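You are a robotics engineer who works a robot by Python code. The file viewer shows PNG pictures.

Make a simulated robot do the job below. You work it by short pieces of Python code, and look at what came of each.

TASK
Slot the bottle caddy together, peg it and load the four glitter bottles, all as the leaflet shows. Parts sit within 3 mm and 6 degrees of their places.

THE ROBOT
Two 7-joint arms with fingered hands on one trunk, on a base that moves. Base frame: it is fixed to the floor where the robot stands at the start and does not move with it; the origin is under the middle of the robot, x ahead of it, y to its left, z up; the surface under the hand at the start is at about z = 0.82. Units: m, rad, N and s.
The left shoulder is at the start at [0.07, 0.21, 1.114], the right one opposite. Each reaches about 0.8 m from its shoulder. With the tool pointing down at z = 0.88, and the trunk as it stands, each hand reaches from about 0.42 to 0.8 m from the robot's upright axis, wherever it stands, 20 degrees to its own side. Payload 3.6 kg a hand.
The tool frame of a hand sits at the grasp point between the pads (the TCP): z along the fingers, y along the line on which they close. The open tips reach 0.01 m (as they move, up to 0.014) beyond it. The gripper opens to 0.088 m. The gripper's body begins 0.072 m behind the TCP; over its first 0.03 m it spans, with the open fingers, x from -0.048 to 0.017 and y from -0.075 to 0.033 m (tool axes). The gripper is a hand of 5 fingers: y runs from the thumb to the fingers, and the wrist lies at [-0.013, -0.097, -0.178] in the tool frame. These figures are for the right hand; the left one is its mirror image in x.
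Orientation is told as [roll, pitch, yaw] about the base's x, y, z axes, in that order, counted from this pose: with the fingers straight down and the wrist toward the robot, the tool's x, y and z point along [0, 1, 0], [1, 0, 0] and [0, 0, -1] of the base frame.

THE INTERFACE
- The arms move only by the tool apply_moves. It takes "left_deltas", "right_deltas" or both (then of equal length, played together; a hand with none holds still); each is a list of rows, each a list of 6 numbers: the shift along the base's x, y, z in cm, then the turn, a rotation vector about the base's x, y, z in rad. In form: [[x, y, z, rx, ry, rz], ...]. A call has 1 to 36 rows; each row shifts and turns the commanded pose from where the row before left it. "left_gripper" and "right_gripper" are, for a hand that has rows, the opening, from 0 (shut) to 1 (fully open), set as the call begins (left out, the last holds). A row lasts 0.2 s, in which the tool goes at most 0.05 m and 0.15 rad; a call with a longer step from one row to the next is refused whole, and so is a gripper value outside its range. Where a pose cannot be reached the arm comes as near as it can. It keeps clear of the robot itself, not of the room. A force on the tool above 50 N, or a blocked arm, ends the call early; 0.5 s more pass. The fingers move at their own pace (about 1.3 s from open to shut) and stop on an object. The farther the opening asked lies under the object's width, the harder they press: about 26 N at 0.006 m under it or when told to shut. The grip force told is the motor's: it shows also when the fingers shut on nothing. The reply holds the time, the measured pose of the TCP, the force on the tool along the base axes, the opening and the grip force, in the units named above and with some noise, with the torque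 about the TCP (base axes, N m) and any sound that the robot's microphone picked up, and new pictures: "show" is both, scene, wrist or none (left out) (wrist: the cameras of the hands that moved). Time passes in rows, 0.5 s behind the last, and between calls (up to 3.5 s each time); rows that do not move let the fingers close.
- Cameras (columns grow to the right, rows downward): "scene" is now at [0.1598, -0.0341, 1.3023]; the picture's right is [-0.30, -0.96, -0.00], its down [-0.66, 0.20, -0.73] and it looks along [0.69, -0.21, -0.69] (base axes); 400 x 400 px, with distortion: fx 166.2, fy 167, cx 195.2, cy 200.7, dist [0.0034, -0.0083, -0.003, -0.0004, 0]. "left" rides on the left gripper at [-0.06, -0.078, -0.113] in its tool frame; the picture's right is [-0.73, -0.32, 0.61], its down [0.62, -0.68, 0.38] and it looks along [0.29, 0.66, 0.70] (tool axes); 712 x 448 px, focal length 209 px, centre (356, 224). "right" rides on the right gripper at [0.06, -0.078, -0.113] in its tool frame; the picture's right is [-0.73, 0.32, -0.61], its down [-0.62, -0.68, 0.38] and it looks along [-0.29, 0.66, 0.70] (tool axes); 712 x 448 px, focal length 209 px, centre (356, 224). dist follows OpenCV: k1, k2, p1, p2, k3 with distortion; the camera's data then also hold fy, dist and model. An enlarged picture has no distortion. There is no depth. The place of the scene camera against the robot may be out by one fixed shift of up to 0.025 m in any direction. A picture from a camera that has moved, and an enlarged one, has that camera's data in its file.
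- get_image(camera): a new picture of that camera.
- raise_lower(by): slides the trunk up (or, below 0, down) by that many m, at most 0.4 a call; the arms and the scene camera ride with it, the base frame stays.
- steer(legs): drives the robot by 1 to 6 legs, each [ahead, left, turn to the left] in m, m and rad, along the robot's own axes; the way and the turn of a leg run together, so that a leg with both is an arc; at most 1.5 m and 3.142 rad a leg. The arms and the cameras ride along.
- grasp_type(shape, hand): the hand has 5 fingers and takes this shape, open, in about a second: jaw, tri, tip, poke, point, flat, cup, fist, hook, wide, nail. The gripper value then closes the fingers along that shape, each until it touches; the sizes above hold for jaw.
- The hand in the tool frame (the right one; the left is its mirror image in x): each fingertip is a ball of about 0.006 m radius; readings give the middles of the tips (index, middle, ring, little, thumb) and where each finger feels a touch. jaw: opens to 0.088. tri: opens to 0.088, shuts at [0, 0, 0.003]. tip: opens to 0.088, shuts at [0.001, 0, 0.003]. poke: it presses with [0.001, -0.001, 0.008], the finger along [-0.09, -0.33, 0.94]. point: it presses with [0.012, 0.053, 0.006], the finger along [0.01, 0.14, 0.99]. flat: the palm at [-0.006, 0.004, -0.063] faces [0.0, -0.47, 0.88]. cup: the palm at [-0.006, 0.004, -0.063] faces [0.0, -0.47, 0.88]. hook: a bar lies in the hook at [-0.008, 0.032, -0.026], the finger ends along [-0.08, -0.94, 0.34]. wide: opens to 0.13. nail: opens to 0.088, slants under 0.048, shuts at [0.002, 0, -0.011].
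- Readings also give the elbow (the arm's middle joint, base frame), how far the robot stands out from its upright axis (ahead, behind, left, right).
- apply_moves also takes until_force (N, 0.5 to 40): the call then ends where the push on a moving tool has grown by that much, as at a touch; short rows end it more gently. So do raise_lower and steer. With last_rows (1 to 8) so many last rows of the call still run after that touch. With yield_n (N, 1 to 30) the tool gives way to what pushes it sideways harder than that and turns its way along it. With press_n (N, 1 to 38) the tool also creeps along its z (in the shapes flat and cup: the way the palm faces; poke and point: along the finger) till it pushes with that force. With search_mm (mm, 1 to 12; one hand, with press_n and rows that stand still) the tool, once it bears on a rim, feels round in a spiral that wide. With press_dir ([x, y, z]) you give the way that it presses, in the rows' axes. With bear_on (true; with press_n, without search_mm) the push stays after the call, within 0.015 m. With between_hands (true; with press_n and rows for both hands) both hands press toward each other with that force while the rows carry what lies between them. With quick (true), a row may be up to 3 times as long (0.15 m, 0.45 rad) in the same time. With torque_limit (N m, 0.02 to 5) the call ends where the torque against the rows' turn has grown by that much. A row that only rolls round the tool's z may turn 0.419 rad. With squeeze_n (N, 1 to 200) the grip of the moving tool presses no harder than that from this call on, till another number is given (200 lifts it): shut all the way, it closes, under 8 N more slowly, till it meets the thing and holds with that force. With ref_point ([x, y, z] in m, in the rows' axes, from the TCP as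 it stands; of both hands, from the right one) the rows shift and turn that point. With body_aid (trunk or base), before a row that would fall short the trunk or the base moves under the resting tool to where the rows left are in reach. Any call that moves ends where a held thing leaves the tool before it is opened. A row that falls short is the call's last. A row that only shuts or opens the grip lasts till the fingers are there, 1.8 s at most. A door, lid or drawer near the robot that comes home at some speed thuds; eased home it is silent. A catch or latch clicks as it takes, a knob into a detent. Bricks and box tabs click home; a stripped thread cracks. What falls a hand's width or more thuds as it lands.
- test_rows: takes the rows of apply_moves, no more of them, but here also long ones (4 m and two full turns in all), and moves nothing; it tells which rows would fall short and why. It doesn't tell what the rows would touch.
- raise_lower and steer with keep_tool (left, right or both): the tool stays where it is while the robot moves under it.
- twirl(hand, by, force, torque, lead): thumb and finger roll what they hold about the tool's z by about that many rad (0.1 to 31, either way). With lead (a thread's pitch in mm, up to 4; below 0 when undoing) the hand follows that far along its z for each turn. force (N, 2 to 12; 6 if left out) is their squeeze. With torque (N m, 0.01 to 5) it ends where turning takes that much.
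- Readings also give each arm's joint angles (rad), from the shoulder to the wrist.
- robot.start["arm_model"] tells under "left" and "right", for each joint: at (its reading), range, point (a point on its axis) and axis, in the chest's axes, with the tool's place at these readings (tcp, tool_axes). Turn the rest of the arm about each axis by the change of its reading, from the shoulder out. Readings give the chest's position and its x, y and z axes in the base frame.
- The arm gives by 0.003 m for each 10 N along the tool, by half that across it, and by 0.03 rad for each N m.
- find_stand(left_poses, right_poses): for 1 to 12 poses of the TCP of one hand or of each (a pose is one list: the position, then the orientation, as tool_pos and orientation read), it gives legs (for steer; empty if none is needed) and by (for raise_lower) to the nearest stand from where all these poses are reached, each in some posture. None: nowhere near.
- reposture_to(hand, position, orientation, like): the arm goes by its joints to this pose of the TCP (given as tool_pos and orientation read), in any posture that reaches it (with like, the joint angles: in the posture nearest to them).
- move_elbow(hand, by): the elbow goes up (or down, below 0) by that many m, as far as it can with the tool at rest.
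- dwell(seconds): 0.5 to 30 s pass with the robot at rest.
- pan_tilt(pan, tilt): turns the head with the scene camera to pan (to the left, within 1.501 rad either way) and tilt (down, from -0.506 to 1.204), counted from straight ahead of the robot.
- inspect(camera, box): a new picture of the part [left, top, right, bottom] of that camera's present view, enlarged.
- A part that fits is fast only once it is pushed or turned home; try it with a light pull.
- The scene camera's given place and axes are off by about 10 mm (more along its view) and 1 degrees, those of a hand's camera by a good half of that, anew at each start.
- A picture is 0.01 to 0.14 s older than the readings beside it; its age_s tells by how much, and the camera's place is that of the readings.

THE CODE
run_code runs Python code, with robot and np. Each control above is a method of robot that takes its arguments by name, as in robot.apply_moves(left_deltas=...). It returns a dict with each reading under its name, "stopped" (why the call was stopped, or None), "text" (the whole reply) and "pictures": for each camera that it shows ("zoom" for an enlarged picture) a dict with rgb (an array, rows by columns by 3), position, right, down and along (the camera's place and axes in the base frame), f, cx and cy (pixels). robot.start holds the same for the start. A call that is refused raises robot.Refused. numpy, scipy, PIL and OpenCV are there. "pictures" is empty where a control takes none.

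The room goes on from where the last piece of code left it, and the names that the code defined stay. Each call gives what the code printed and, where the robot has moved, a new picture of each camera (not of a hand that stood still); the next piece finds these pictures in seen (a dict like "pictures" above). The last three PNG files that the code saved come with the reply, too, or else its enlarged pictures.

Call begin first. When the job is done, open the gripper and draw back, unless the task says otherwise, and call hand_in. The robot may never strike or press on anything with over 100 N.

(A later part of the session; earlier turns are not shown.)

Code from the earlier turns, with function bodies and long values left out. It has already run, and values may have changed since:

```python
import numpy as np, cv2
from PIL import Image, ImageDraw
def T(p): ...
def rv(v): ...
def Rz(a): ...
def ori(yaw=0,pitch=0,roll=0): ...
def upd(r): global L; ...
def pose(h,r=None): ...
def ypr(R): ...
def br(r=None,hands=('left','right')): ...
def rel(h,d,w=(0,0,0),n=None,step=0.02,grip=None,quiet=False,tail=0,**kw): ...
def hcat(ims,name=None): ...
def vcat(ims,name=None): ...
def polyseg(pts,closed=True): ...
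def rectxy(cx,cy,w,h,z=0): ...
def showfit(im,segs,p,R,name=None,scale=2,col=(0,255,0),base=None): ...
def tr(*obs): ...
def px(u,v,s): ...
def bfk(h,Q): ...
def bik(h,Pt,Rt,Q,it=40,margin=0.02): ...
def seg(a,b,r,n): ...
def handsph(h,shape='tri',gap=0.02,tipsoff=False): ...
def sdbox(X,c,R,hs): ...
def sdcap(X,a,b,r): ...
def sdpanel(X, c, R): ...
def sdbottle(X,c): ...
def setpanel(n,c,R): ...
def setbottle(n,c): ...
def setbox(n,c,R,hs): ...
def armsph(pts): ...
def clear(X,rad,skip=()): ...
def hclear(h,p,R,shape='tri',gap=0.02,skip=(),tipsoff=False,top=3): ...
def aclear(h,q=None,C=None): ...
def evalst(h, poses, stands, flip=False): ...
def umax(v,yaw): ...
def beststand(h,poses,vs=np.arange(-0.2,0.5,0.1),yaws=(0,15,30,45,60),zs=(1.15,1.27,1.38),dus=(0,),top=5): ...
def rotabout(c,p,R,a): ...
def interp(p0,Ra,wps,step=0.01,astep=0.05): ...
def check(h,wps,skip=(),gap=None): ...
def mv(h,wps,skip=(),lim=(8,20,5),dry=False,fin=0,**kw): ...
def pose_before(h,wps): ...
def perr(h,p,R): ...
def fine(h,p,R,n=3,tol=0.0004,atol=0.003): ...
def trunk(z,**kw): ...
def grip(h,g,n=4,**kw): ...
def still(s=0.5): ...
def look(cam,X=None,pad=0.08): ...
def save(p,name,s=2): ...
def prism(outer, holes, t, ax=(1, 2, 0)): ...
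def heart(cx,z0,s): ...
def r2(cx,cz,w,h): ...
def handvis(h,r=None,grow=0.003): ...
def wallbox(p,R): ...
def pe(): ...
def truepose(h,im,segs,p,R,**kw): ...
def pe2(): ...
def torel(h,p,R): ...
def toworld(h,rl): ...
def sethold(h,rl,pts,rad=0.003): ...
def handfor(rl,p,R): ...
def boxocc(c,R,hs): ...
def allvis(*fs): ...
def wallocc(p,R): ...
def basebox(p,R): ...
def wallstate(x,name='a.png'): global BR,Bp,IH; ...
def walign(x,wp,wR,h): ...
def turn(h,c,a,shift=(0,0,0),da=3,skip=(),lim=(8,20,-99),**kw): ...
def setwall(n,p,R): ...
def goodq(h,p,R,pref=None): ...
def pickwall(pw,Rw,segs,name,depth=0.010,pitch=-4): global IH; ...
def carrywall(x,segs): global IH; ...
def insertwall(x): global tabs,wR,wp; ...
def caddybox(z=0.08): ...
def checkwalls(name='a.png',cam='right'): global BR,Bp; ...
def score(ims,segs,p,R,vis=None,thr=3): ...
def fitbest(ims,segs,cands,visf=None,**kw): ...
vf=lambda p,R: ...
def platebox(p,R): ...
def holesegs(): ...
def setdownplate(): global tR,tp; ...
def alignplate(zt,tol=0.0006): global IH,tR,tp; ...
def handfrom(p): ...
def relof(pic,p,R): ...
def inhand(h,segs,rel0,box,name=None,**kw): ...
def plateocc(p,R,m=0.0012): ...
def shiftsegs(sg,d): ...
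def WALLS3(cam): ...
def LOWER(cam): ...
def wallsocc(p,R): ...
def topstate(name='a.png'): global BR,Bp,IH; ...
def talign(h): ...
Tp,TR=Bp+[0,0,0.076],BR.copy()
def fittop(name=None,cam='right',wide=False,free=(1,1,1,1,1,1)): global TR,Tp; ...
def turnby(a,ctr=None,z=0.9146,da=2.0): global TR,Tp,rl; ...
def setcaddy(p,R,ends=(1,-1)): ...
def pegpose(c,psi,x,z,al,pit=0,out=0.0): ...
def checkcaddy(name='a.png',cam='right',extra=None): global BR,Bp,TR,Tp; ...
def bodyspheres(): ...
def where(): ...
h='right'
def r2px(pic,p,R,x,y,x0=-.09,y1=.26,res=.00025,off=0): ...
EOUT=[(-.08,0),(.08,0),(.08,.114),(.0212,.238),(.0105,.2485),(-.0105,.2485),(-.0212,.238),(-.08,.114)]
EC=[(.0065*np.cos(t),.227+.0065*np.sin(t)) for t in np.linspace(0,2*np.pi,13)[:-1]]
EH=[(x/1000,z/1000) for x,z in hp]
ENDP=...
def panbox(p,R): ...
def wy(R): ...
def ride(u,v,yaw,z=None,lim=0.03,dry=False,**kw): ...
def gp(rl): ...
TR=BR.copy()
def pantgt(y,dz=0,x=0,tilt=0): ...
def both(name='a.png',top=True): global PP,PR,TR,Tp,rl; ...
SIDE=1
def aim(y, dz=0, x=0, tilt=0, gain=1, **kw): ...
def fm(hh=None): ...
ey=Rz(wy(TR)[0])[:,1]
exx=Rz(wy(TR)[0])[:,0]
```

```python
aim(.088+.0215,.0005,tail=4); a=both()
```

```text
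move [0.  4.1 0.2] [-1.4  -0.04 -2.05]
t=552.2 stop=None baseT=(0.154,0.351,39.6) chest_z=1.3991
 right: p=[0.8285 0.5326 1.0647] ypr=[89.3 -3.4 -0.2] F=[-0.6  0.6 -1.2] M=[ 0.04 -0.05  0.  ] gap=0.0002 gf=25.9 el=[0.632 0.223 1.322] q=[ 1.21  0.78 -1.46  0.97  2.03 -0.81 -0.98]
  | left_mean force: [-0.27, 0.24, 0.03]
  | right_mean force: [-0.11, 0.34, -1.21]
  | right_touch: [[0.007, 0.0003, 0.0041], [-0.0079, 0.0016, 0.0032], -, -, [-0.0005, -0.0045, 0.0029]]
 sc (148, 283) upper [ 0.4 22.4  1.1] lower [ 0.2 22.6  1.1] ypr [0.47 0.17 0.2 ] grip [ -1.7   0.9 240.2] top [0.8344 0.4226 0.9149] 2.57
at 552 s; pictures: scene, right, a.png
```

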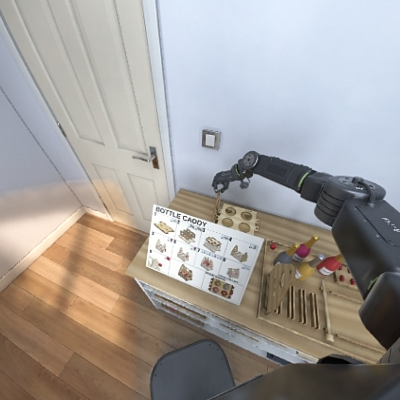

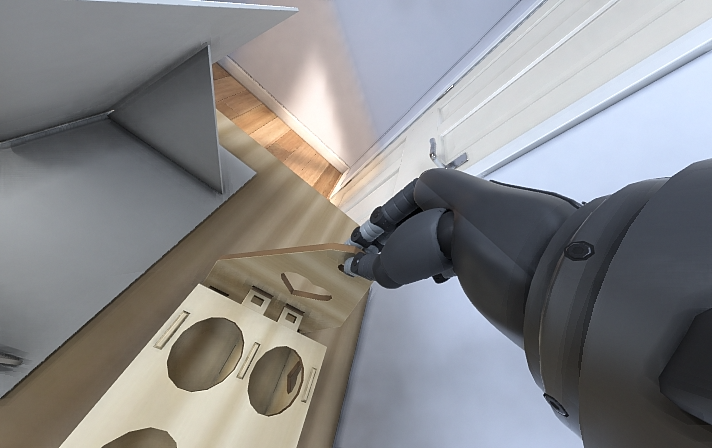

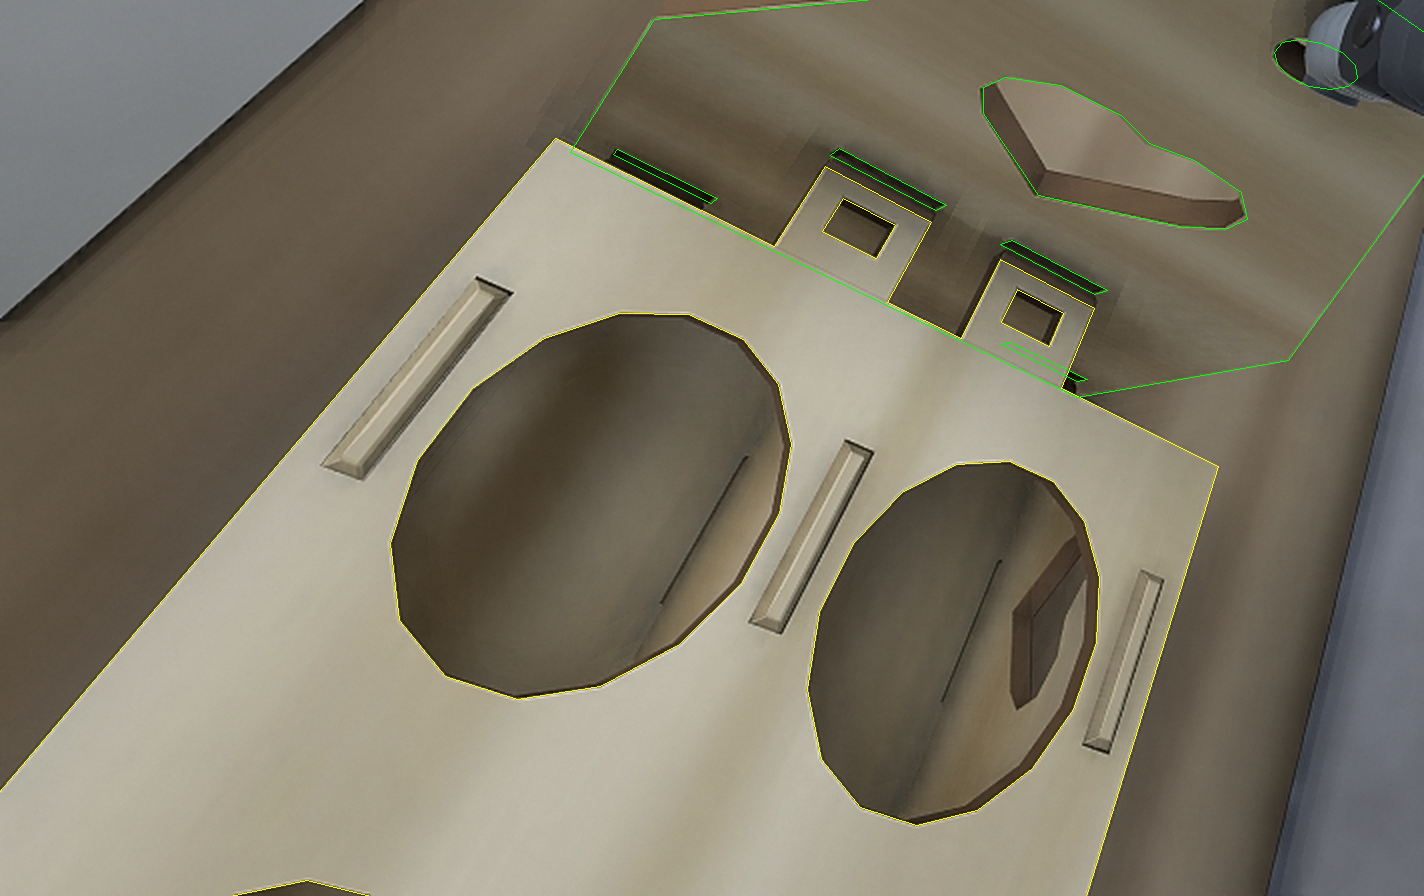

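```python
rel(h,-ey*0.005+[0,0,-0.0004],w=-exx*np.radians(0.3),n=5,tail=4,quiet=True,until_force=3); print(fm().round(2),L['stopped']); a=both()
```

```text
[ 0.02  0.23 -1.45] None
 sc (143, 272) upper [ 0.4 20.2  0. ] lower [ 0.3 22.   0. ] ypr [0.2  0.06 1.32] grip [ -1.6   1.2 240. ] top [0.8348 0.4226 0.9148] 2.6
at 554 s; pictures: scene, right, a.png
```

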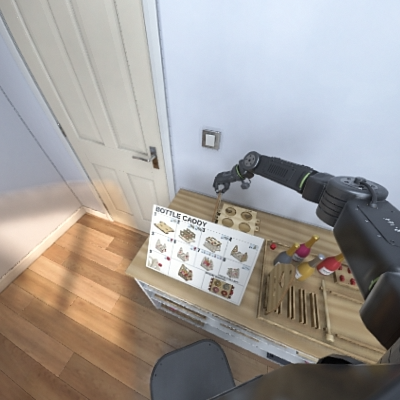

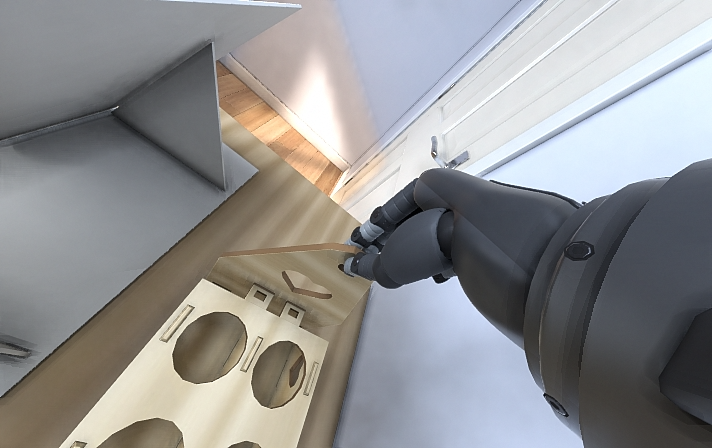

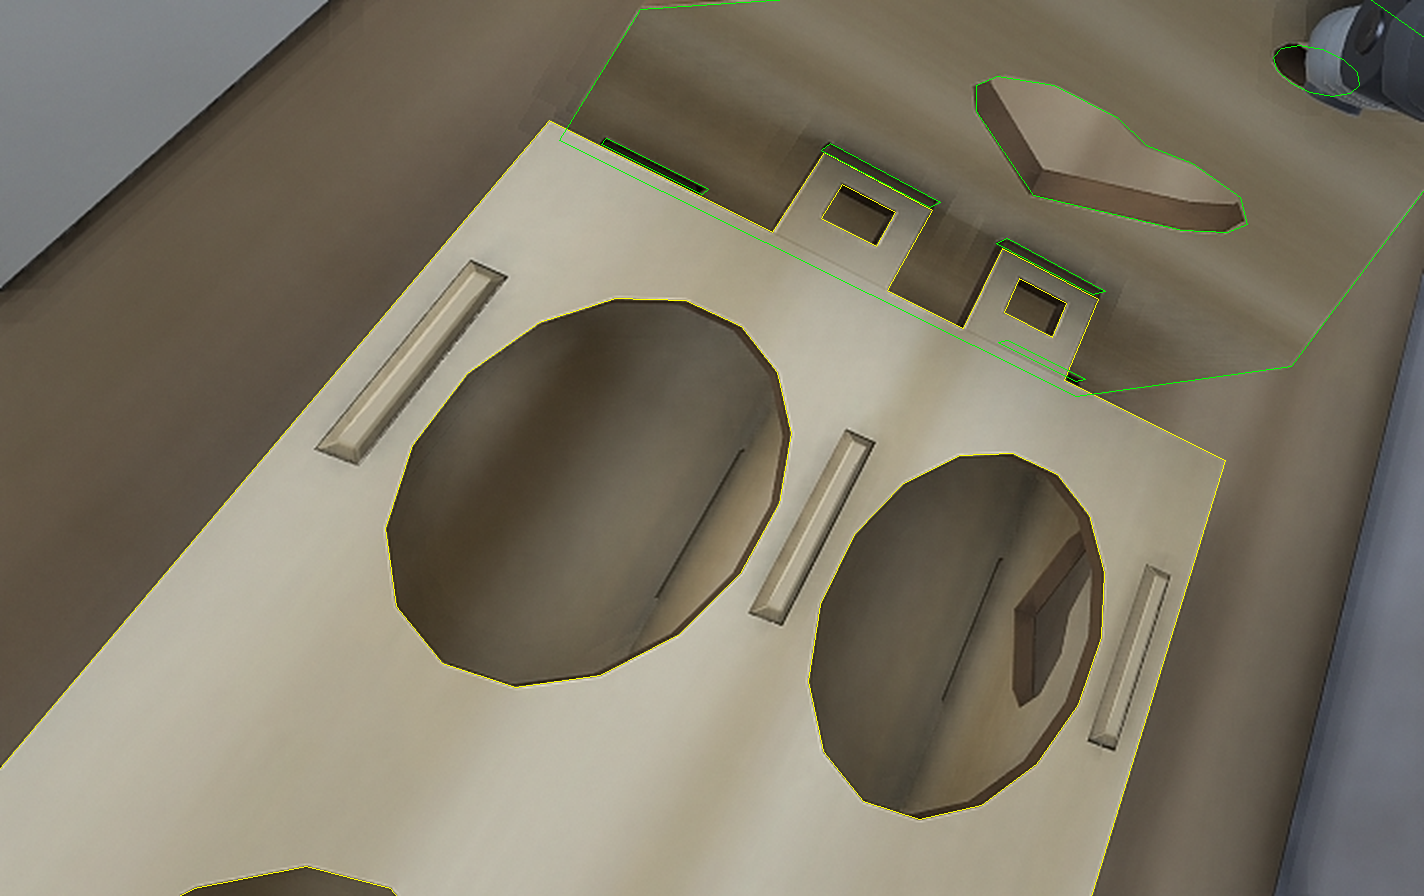

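```python
def boost(p,g=0.55):
    q=dict(p); q.pop('_g',None); q['rgb']=(255*(p['rgb']/255.)**g).astype(np.uint8); return q
def tabsegs(x,z,s=1):
    P=[[x-.013,s*.085,z],[x-.013,s*.103,z],[x+.013,s*.103,z],[x+.013,s*.085,z]]
    return polyseg(P,False)+polyseg(rectxy(x,s*.0953,.0126,.0076,z))
def zoomtab(x,name):
    c=Tp+TR@[x,SIDE*.105,-.079]; z=boost(look(h,np.array([c+TR@[dx,dy,0] for dx in(-.022,.022) for dy in(-.015,.015)]),pad=0.05))
    im=showfit(z,tabsegs(x,-.076,SIDE),Tp,TR,col=(255,255,0),scale=1); return showfit(z,ENDP,PP,PR,name,base=im,scale=1),z
i1,_=zoomtab(-.058,None)
rel(h,ey*0.016+[0,0,0.0015],n=5,tail=3,quiet=True); a=both()
i2,z=zoomtab(-.058,None); i3,_=zoomtab(.058,None); vcat([hcat([i1,i2]),hcat([i3,Image.fromarray(z['rgb'])])],'b.png')
```

```text
sc (167, 339) upper [-1.9 31.5  2.8] lower [-2.5 31.1  2.8] ypr [-0.42  0.4  -0.34] grip [ -0.2   1.3 239.5] top [0.8346 0.4232 0.9157] 2.78
at 556 s; pictures: scene, right, a.png, b.png
```

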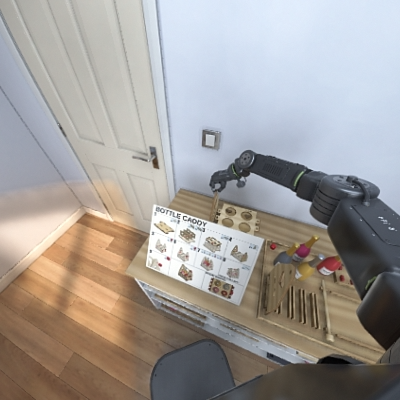

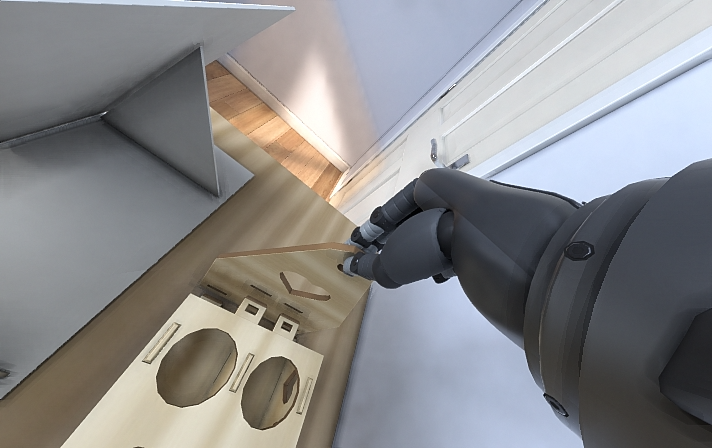

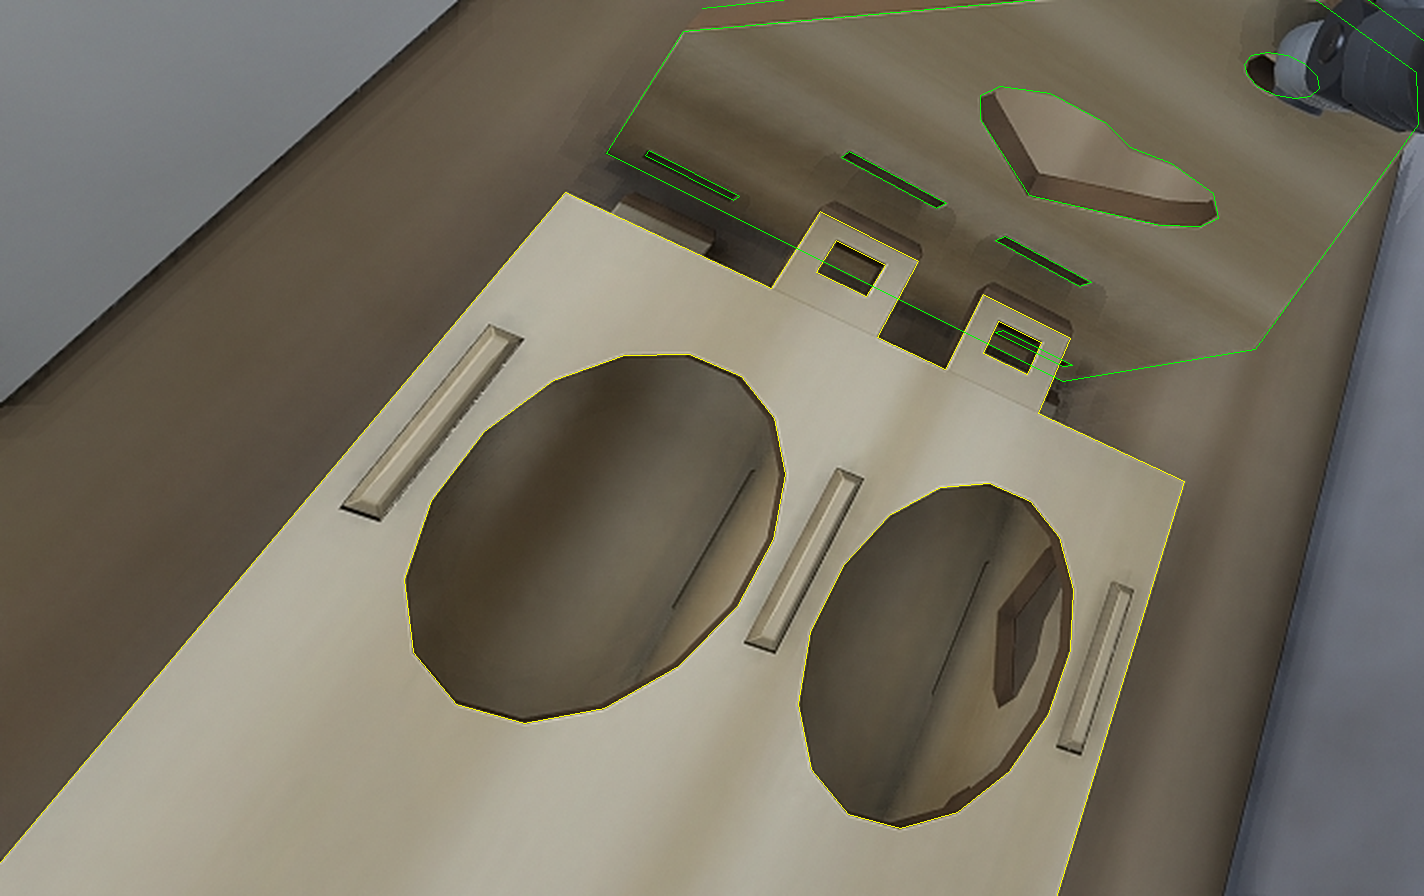

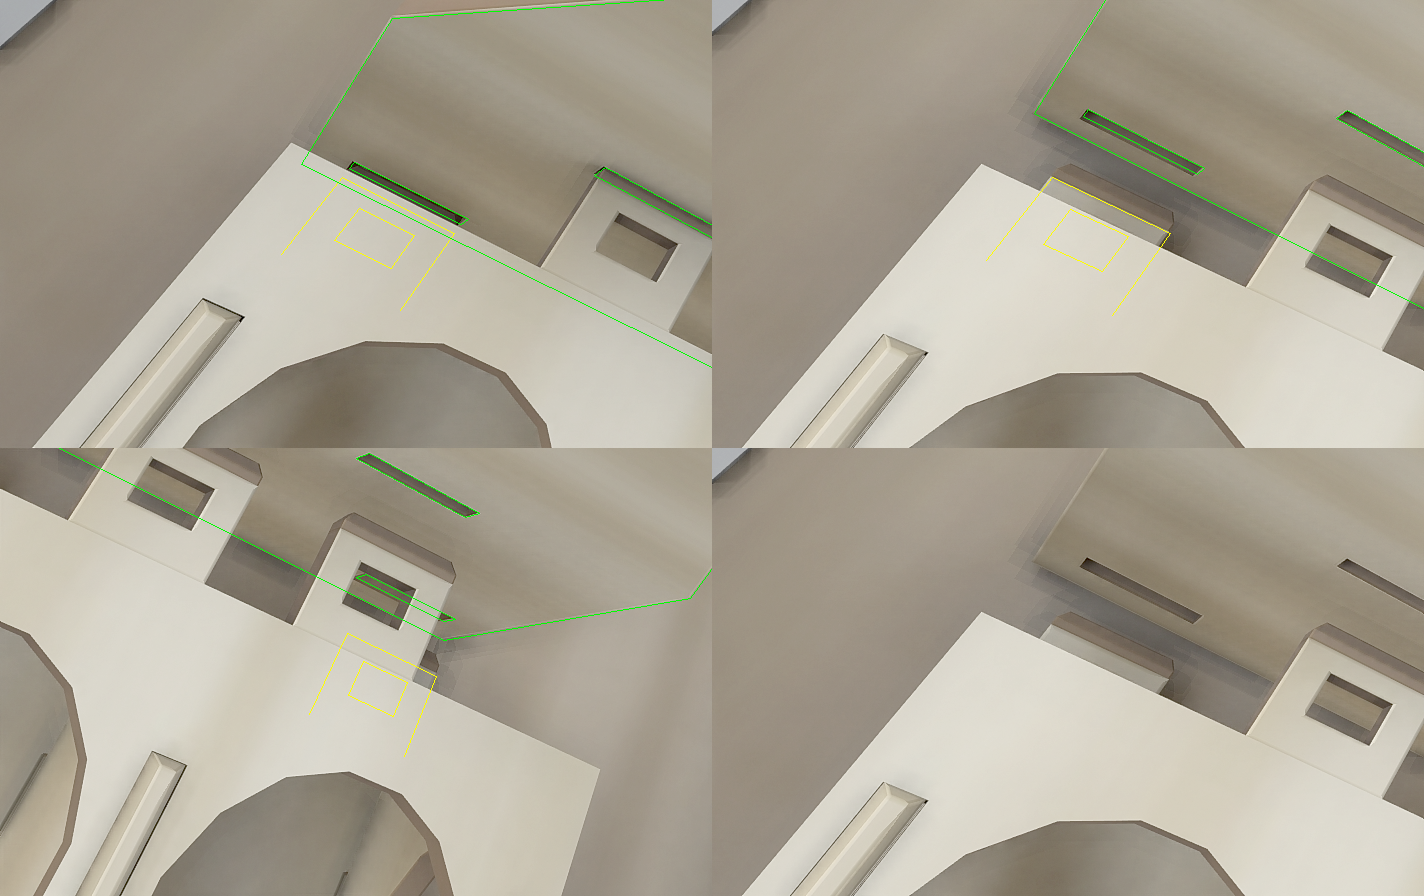

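```python
ENDP=prism(EOUT,[r2(x,.095,.0266,.0066) for x in(-.022,.022)]+[r2(x,.018,.0266,.0084) for x in(-.058,.058)]+[EH,EC],.006,ax=(0,2,1))
def hst(): print('  hand',pose(h)[0],ypr(pose(h)[1]).round(1),'F',fm().round(2),L['stopped'] or '')
a=both()
for y in (.025,.0205):
    aim(.088+y,.0008,tail=3,quiet=True,step=0.002); hst(); a=both()
```

```text
sc (161, 340) upper [-2.  31.5  2.9] lower [-2.5 31.1  2.9] ypr [-0.41  0.43 -0.3 ] grip [ -0.3   1.4 239.5] top [0.8346 0.4232 0.9157] 2.78
 move [ 1.2 -7.3 -2.1] [ 0.32 -0.42  0.41]
  hand [0.8282 0.5372 1.064 ] [89.5 -3.2 -0.9] F [ 0.1   0.35 -1.19] 
 sc (185, 336) upper [ 0.8 25.2 -0. ] lower [ 0.7 24.7 -0. ] ypr [-0.33  0.11 -0.33] grip [ -1.6   0.7 240.3] top [0.8325 0.4227 0.9149] 2.61
 move [-0.9 -5.6  0.8] [ 0.34 -0.1   0.33]
  hand [0.8279 0.5304 1.0652] [89.8 -3.8 -1.1] F [ 0.03  0.11 -1.34] 
 sc (145, 280) upper [ 0.5 22.2  1.2] lower [ 1.1 23.4  1.2] ypr [ 0.71 -0.49  0.88] grip [ -0.6   1.  240.1] top [0.8352 0.4229 0.9145] 2.67
at 559 s; pictures: scene, right, a.png
```

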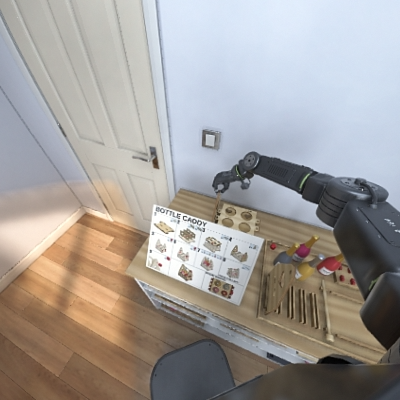

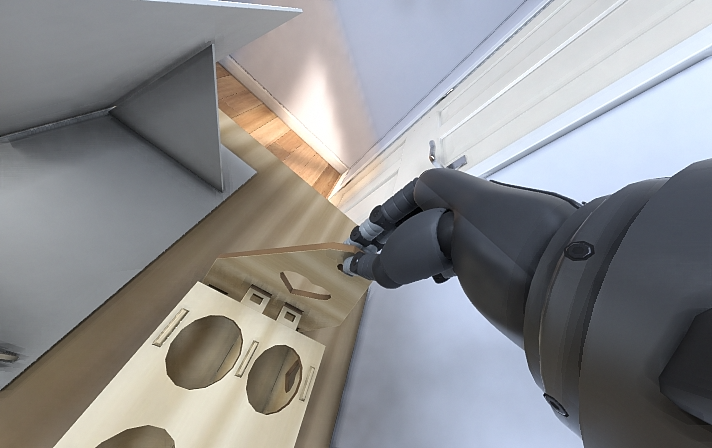

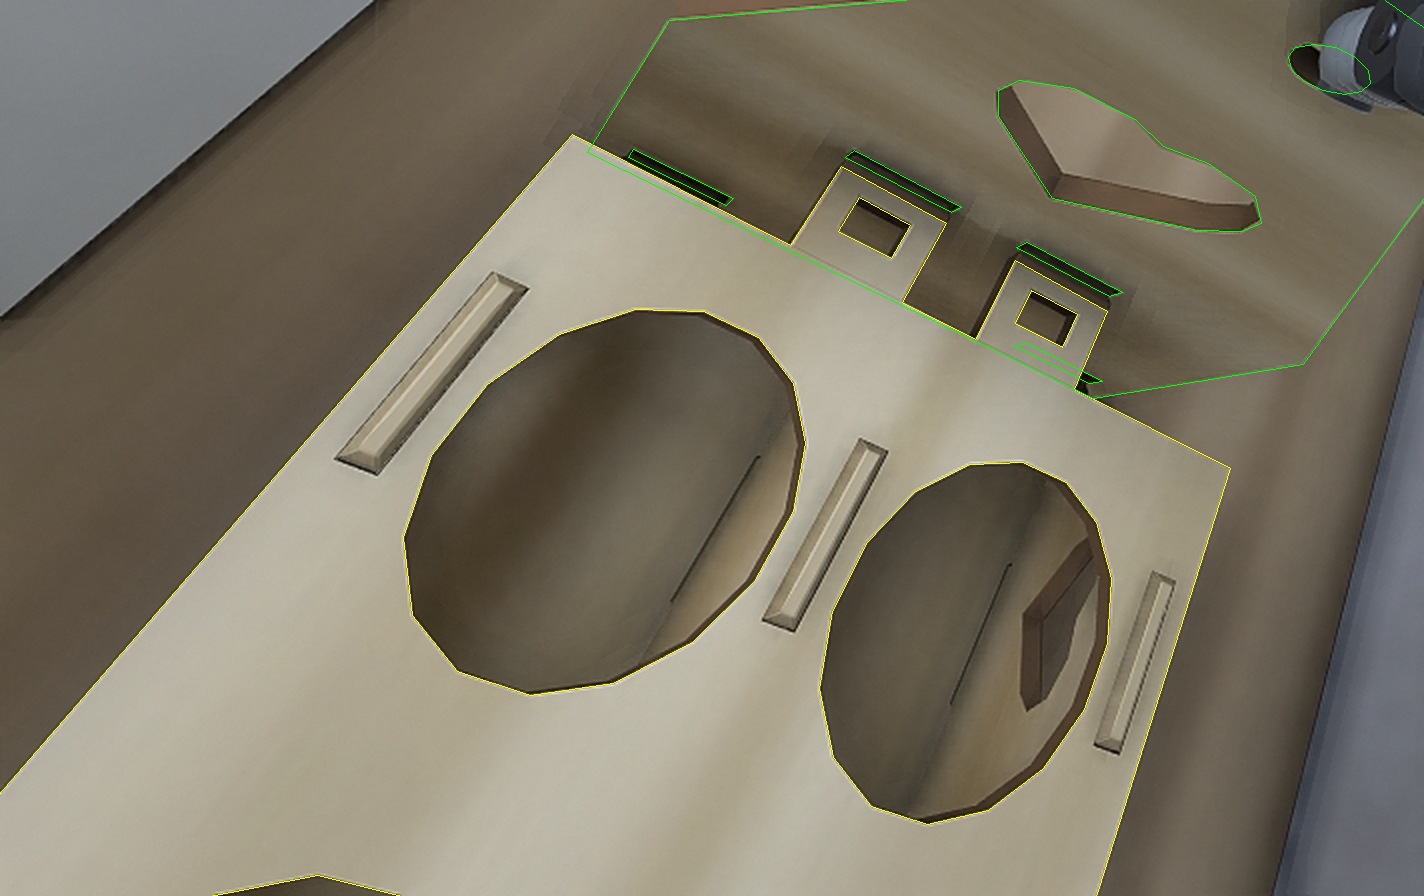

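```python
for k in range(3):
    rel(h,-ey*0.001+[0,0,-0.0002],w=-exx*np.radians(1.0),n=3,tail=3,quiet=True,until_force=3); hst(); a=both()
```

```text
hand [0.8273 0.5288 1.0639] [89.8 -2.9 -0.9] F [ 0.04  0.23 -1.27] 
 sc (141, 270) upper [-0.  20.9  0.5] lower [ 0.3 22.1  0.5] ypr [ 0.4  -0.25  0.88] grip [ -0.7   1.1 240.1] top [0.834  0.4231 0.9144] 2.65
  hand [0.8278 0.5289 1.0635] [89.8 -1.9 -1.1] F [-0.08  0.03 -1.24] 
 sc (149, 272) upper [ 0.1 20.3 -0. ] lower [ 0.  21.4 -0. ] ypr [0.02 0.03 0.84] grip [ -1.    1.3 240. ] top [0.8343 0.4225 0.9147] 2.82
  hand [0.8283 0.5288 1.0647] [89.9 -0.7 -1. ] F [ 0.11  0.17 -1.55] 
 sc (161, 278) upper [-0.2 20.1  0.2] lower [ 0.2 21.6  0.2] ypr [-0.12 -0.29  1.14] grip [ -0.2   1.1 239.8] top [0.8355 0.4219 0.9152] 2.77
at 563 s; pictures: scene, right, a.png
```

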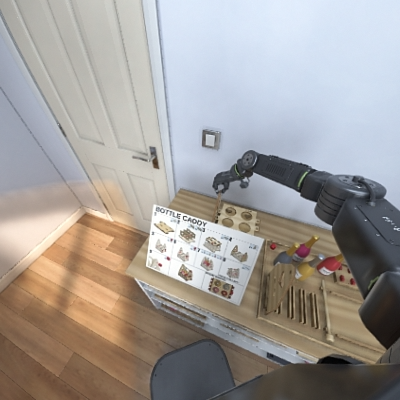

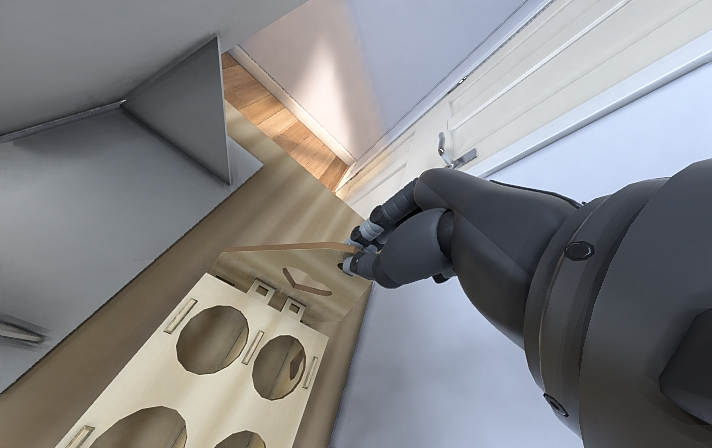

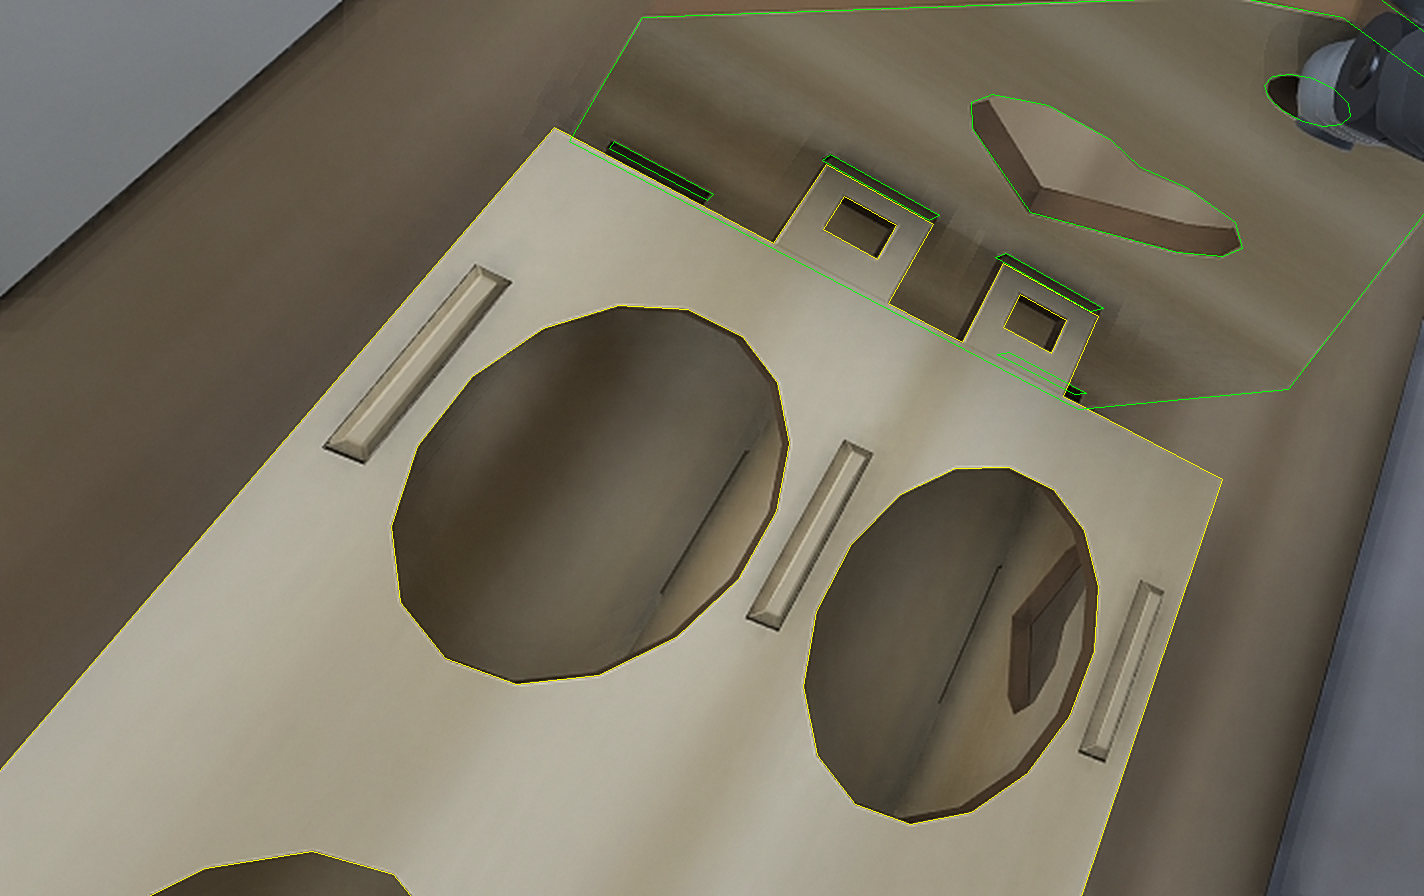

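```python
c=Tp+TR@[-.058,.107,-.079]; z=boost(look(h,np.array([c+TR@[dx,dy,0] for dx in(-.012,.012) for dy in(-.005,.005)]),pad=0.0),0.4); save(z,'a.png',2)
br(None,'left'); 
for P_,Y_ in [([0.72,0.85,1.12],-30),([0.70,0.88,1.05],-40),([0.74,0.86,1.15],-50)]:
    mv('left',(P_,ori(Y_,-10,0)),dry=True)
```

```text
t=563.1 stop=None baseT=(0.154,0.351,39.6) chest_z=1.3991
 left: p=[0.3749 0.9899 1.4325] ypr=[39.5  0.1 15.1] F=[-0.  -0.4 -0.9] M=[ 0.01  0.01 -0.02] gap=0.0875 gf=0.0 el=[0.042 0.829 1.544] q=[ 2.41  0.92 -2.11  1.54  1.52 -1.29  0.47]
  | left_mean force: [-0.21, 0.09, 0.01]
  | right_mean force: [0.17, 0.11, -1.55]
  | right_touch: [[0.0076, 0.0019, 0.0038], [-0.0066, 0.0022, 0.0029], -, -, [0.0014, -0.0052, 0.0034]]
check {'hand': (125, 'leaf', 42), 'arm': (190, 'leaf'), 'held': (999,), 'margin': 0.03, 'err': 0.076, 'q': array([ 1.33, -0.09, -1.12,  0.06,  1.93, -1.07, -1.38])} left hand would fall short: row 1 (row 1: the arm is stretched; short by 0.084 m and 0.209 rad; no clear posture reaches the last pose from here; it does with the base 0.1 m ahead and 0.0 to the left and the trunk moved by -0.15; with body_aid the robot looks for a place from which the rows are in reach)
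check {'hand': (120, 'leaf', 23), 'arm': (174, 'leaf'), 'held': (999,), 'margin': 0.02, 'err': 0.1115, 'q': array([ 1.23, -0.03, -1.12,  0.06,  1.99, -1.16, -1.63])} left hand would fall short: row 1 (row 1: the arm is stretched; short by 0.124 m and 0.349 rad; no clear posture reaches the last pose from here; it does with the base 0.2 m ahead and 0.0 to the left; with body_aid the robot looks for a place from which the rows are in reach)
check {'hand': (152, 'leaf', 23), 'arm': (226, 'leaf'), 'held': (999,), 'margin': 0.03, 'err': 0.1228, 'q': array([ 1.4 , -0.07, -1.33,  0.07,  2.21, -1.32, -1.59])} left hand would fall short: row 1 (row 1: the arm is stretched; short by 0.142 m and 0.471 rad; no clear posture reaches the last pose from here; it does with the base 0.2 m ahead and 0.0 to the left; with body_aid the robot looks for a place from which the rows are in reach)
at 563 s; pictures: scene, a.png
```

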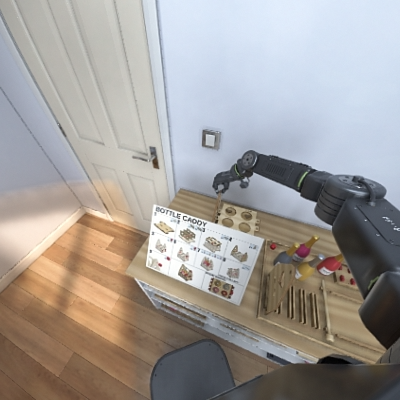

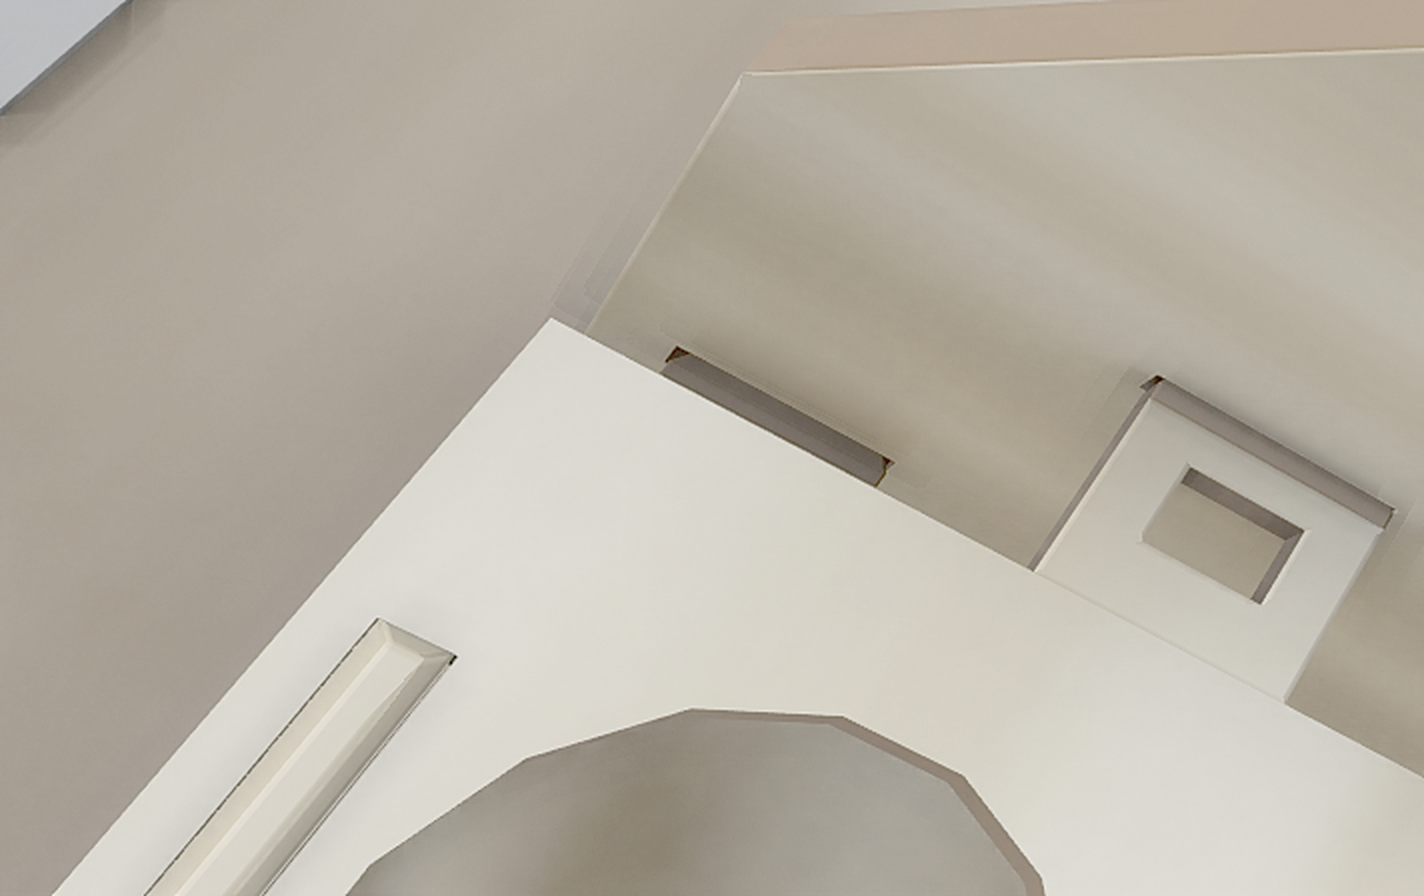

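```python
for dz in (0.0005,0.0005,0.0005,-0.0005,-0.0005,-0.0005):
    rel(h,[0,0,dz],n=2,tail=3,quiet=True,until_force=3); hst(); a=both()
```

```text
hand [0.8279 0.5289 1.0652] [89.9 -0.7 -1. ] F [ 0.18  0.28 -1.74] 
 sc (179, 277) upper [-0.2 20.1  0.5] lower [ 0.2 21.5  0.5] ypr [-0.06 -0.33  1.07] grip [ -0.    1.2 239.7] top [0.8351 0.4218 0.9155] 2.77
  hand [0.8279 0.5289 1.0652] [89.9 -0.7 -1. ] F [ 0.07  0.31 -0.91] 
 sc (185, 281) upper [-0.3 20.2  0.5] lower [ 0.3 21.6  0.5] ypr [ 0.18 -0.44  1.12] grip [  0.1   1.3 239.7] top [0.8353 0.4217 0.9155] 2.83
  hand [0.8281 0.528  1.0648] [89.9 -0.8 -1. ] F [-0.43  0.49 -1.84] 
 sc (170, 278) upper [-0.2 20.   0.6] lower [ 0.1 21.7  0.6] ypr [ 0.06 -0.19  1.28] grip [  0.2   1.4 239.7] top [0.8346 0.4221 0.9146] 2.86
  hand [0.8281 0.528  1.0648] [89.9 -0.8 -1. ] F [-0.13 -0.15 -1.97] 
 sc (168, 277) upper [-0.1 20.1  0.5] lower [ 0.  21.8  0.5] ypr [-0.01 -0.13  1.27] grip [ -0.1   1.3 239.8] top [0.8346 0.4221 0.9146] 2.86
  hand [0.8276 0.5283 1.0643] [89.9 -0.7 -1. ] F [ 0.35  0.15 -1.41] 
 sc (166, 275) upper [-0.2 20.   0.4] lower [ 0.2 21.5  0.4] ypr [ 0.19 -0.29  1.14] grip [  0.1   1.3 239.7] top [0.8345 0.4221 0.9143] 2.88
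  hand [0.8277 0.5281 1.0643] [89.9 -0.7 -1. ] F [ 0.13  0.46 -1.17] 
 sc (167, 274) upper [-0.  19.8  0.3] lower [ 0.3 21.3  0.3] ypr [-0.36 -0.21  1.11] grip [ -0.2   1.3 239.8] top [0.8345 0.4221 0.9143] 2.88
at 570 s; pictures: scene, a.png
```

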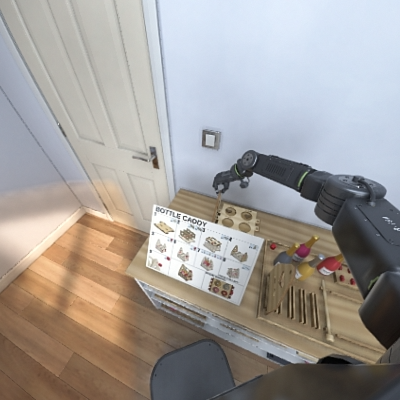

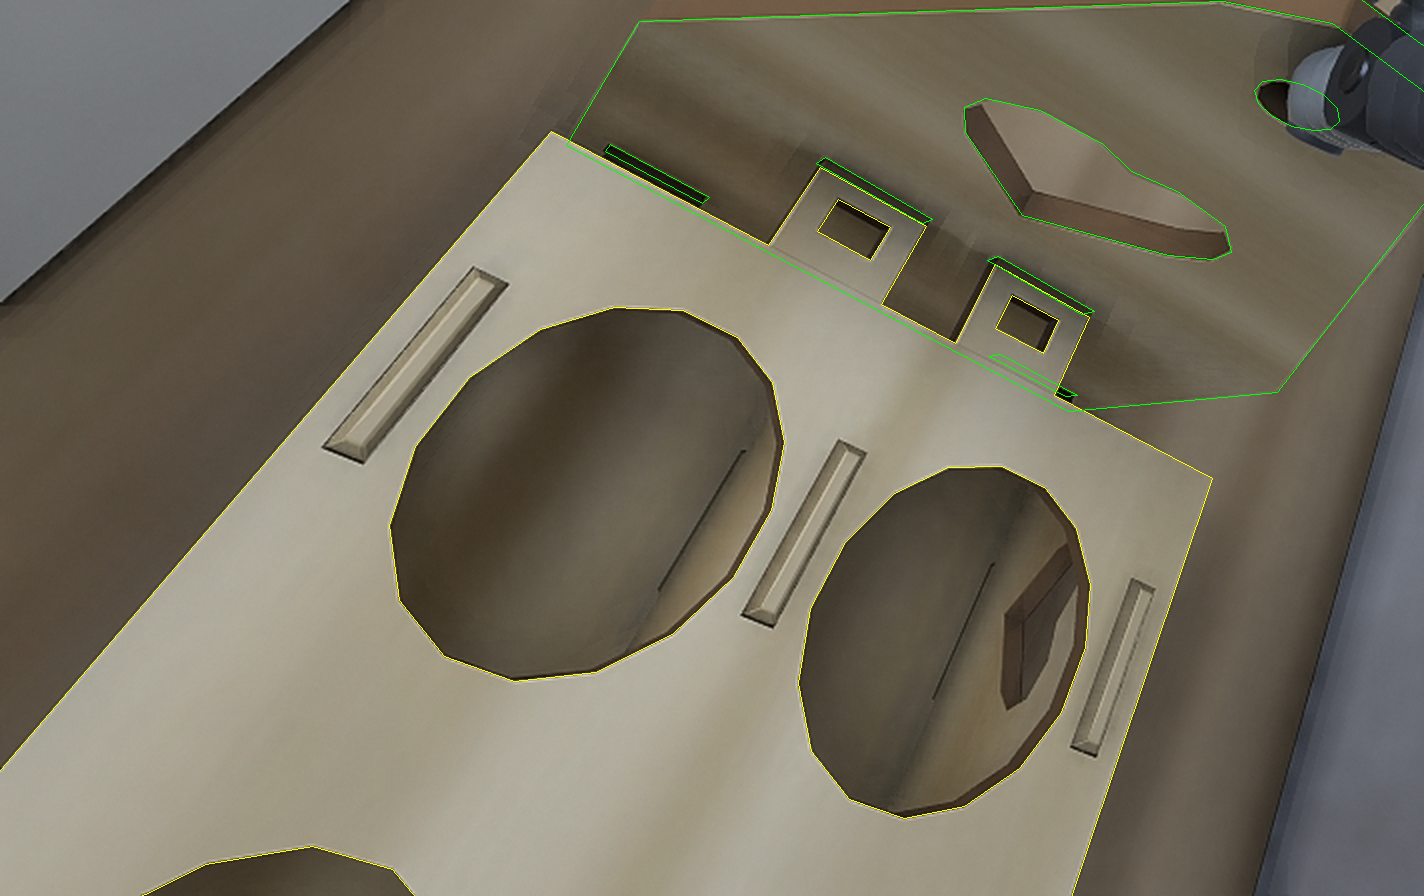

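```python
def favg(n=3,s=0.5):
    F=[];M=[]
    for i in range(n): still(s); F.append(fm()); M.append(T(L[h+'_wrist_torque']))
    return np.mean(F,0).round(2),np.mean(M,0).round(3)
def pitchby(deg,d=(0,0,0),n=4):
    p,R=pose(h); w=-SIDE*exx*np.radians(deg); c=R@[0,0,.007]
    return rel(h,np.array(d)+c-rv(w)@c,w=w,n=n,tail=3,quiet=True,until_force=4)
print(favg())
for k in range(3):
    pitchby(2.5,ey*0.001); hst(); print(favg()); a=both()
```

```text
(array([ 0.1 ,  0.18, -1.47]), array([ 0.046, -0.005, -0.007]))
  hand [0.8274 0.5296 1.0637] [90.   1.6 -1.5] F [-0.24 -0.14 -2.28] 
(array([-0.33,  0.04, -2.67]), array([ 0.027,  0.012, -0.02 ]))
 sc (150, 248) upper [ 0.3 14.7 -0.1] lower [ 0.4 13.  -0.1] ypr [-2.48 -0.1  -1.25] grip [ -0.9   1.6 240. ] top [0.8348 0.4219 0.9149] 2.7
  hand [0.8279 0.531  1.0644] [89.8  4.1 -1.5] F [ 0.03  0.3  -3.33] 
(array([-0.15,  0.22, -2.97]), array([ 0.087,  0.05 , -0.02 ]))
 sc (162, 253) upper [ 0.1 14.4  0.6] lower [ 0.6 12.1  0.6] ypr [-1.78 -0.37 -1.72] grip [ -0.3   1.8 239.4] top [0.8351 0.4223 0.9147] 2.65
  hand [0.8286 0.5325 1.0644] [89.8  6.6 -1.3] F [-0.19 -0.23 -2.9 ] 
(array([-0.15,  0.31, -2.71]), array([ 0.082, -0.004, -0.02 ]))
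 sc (171, 254) upper [ 0.  14.3  0.6] lower [ 0.6 11.4  0.7] ypr [-0.86 -0.43 -2.15] grip [ -0.4   1.7 239.3] top [0.8355 0.4224 0.9163] 2.63
at 581 s; pictures: scene, right, a.png
```

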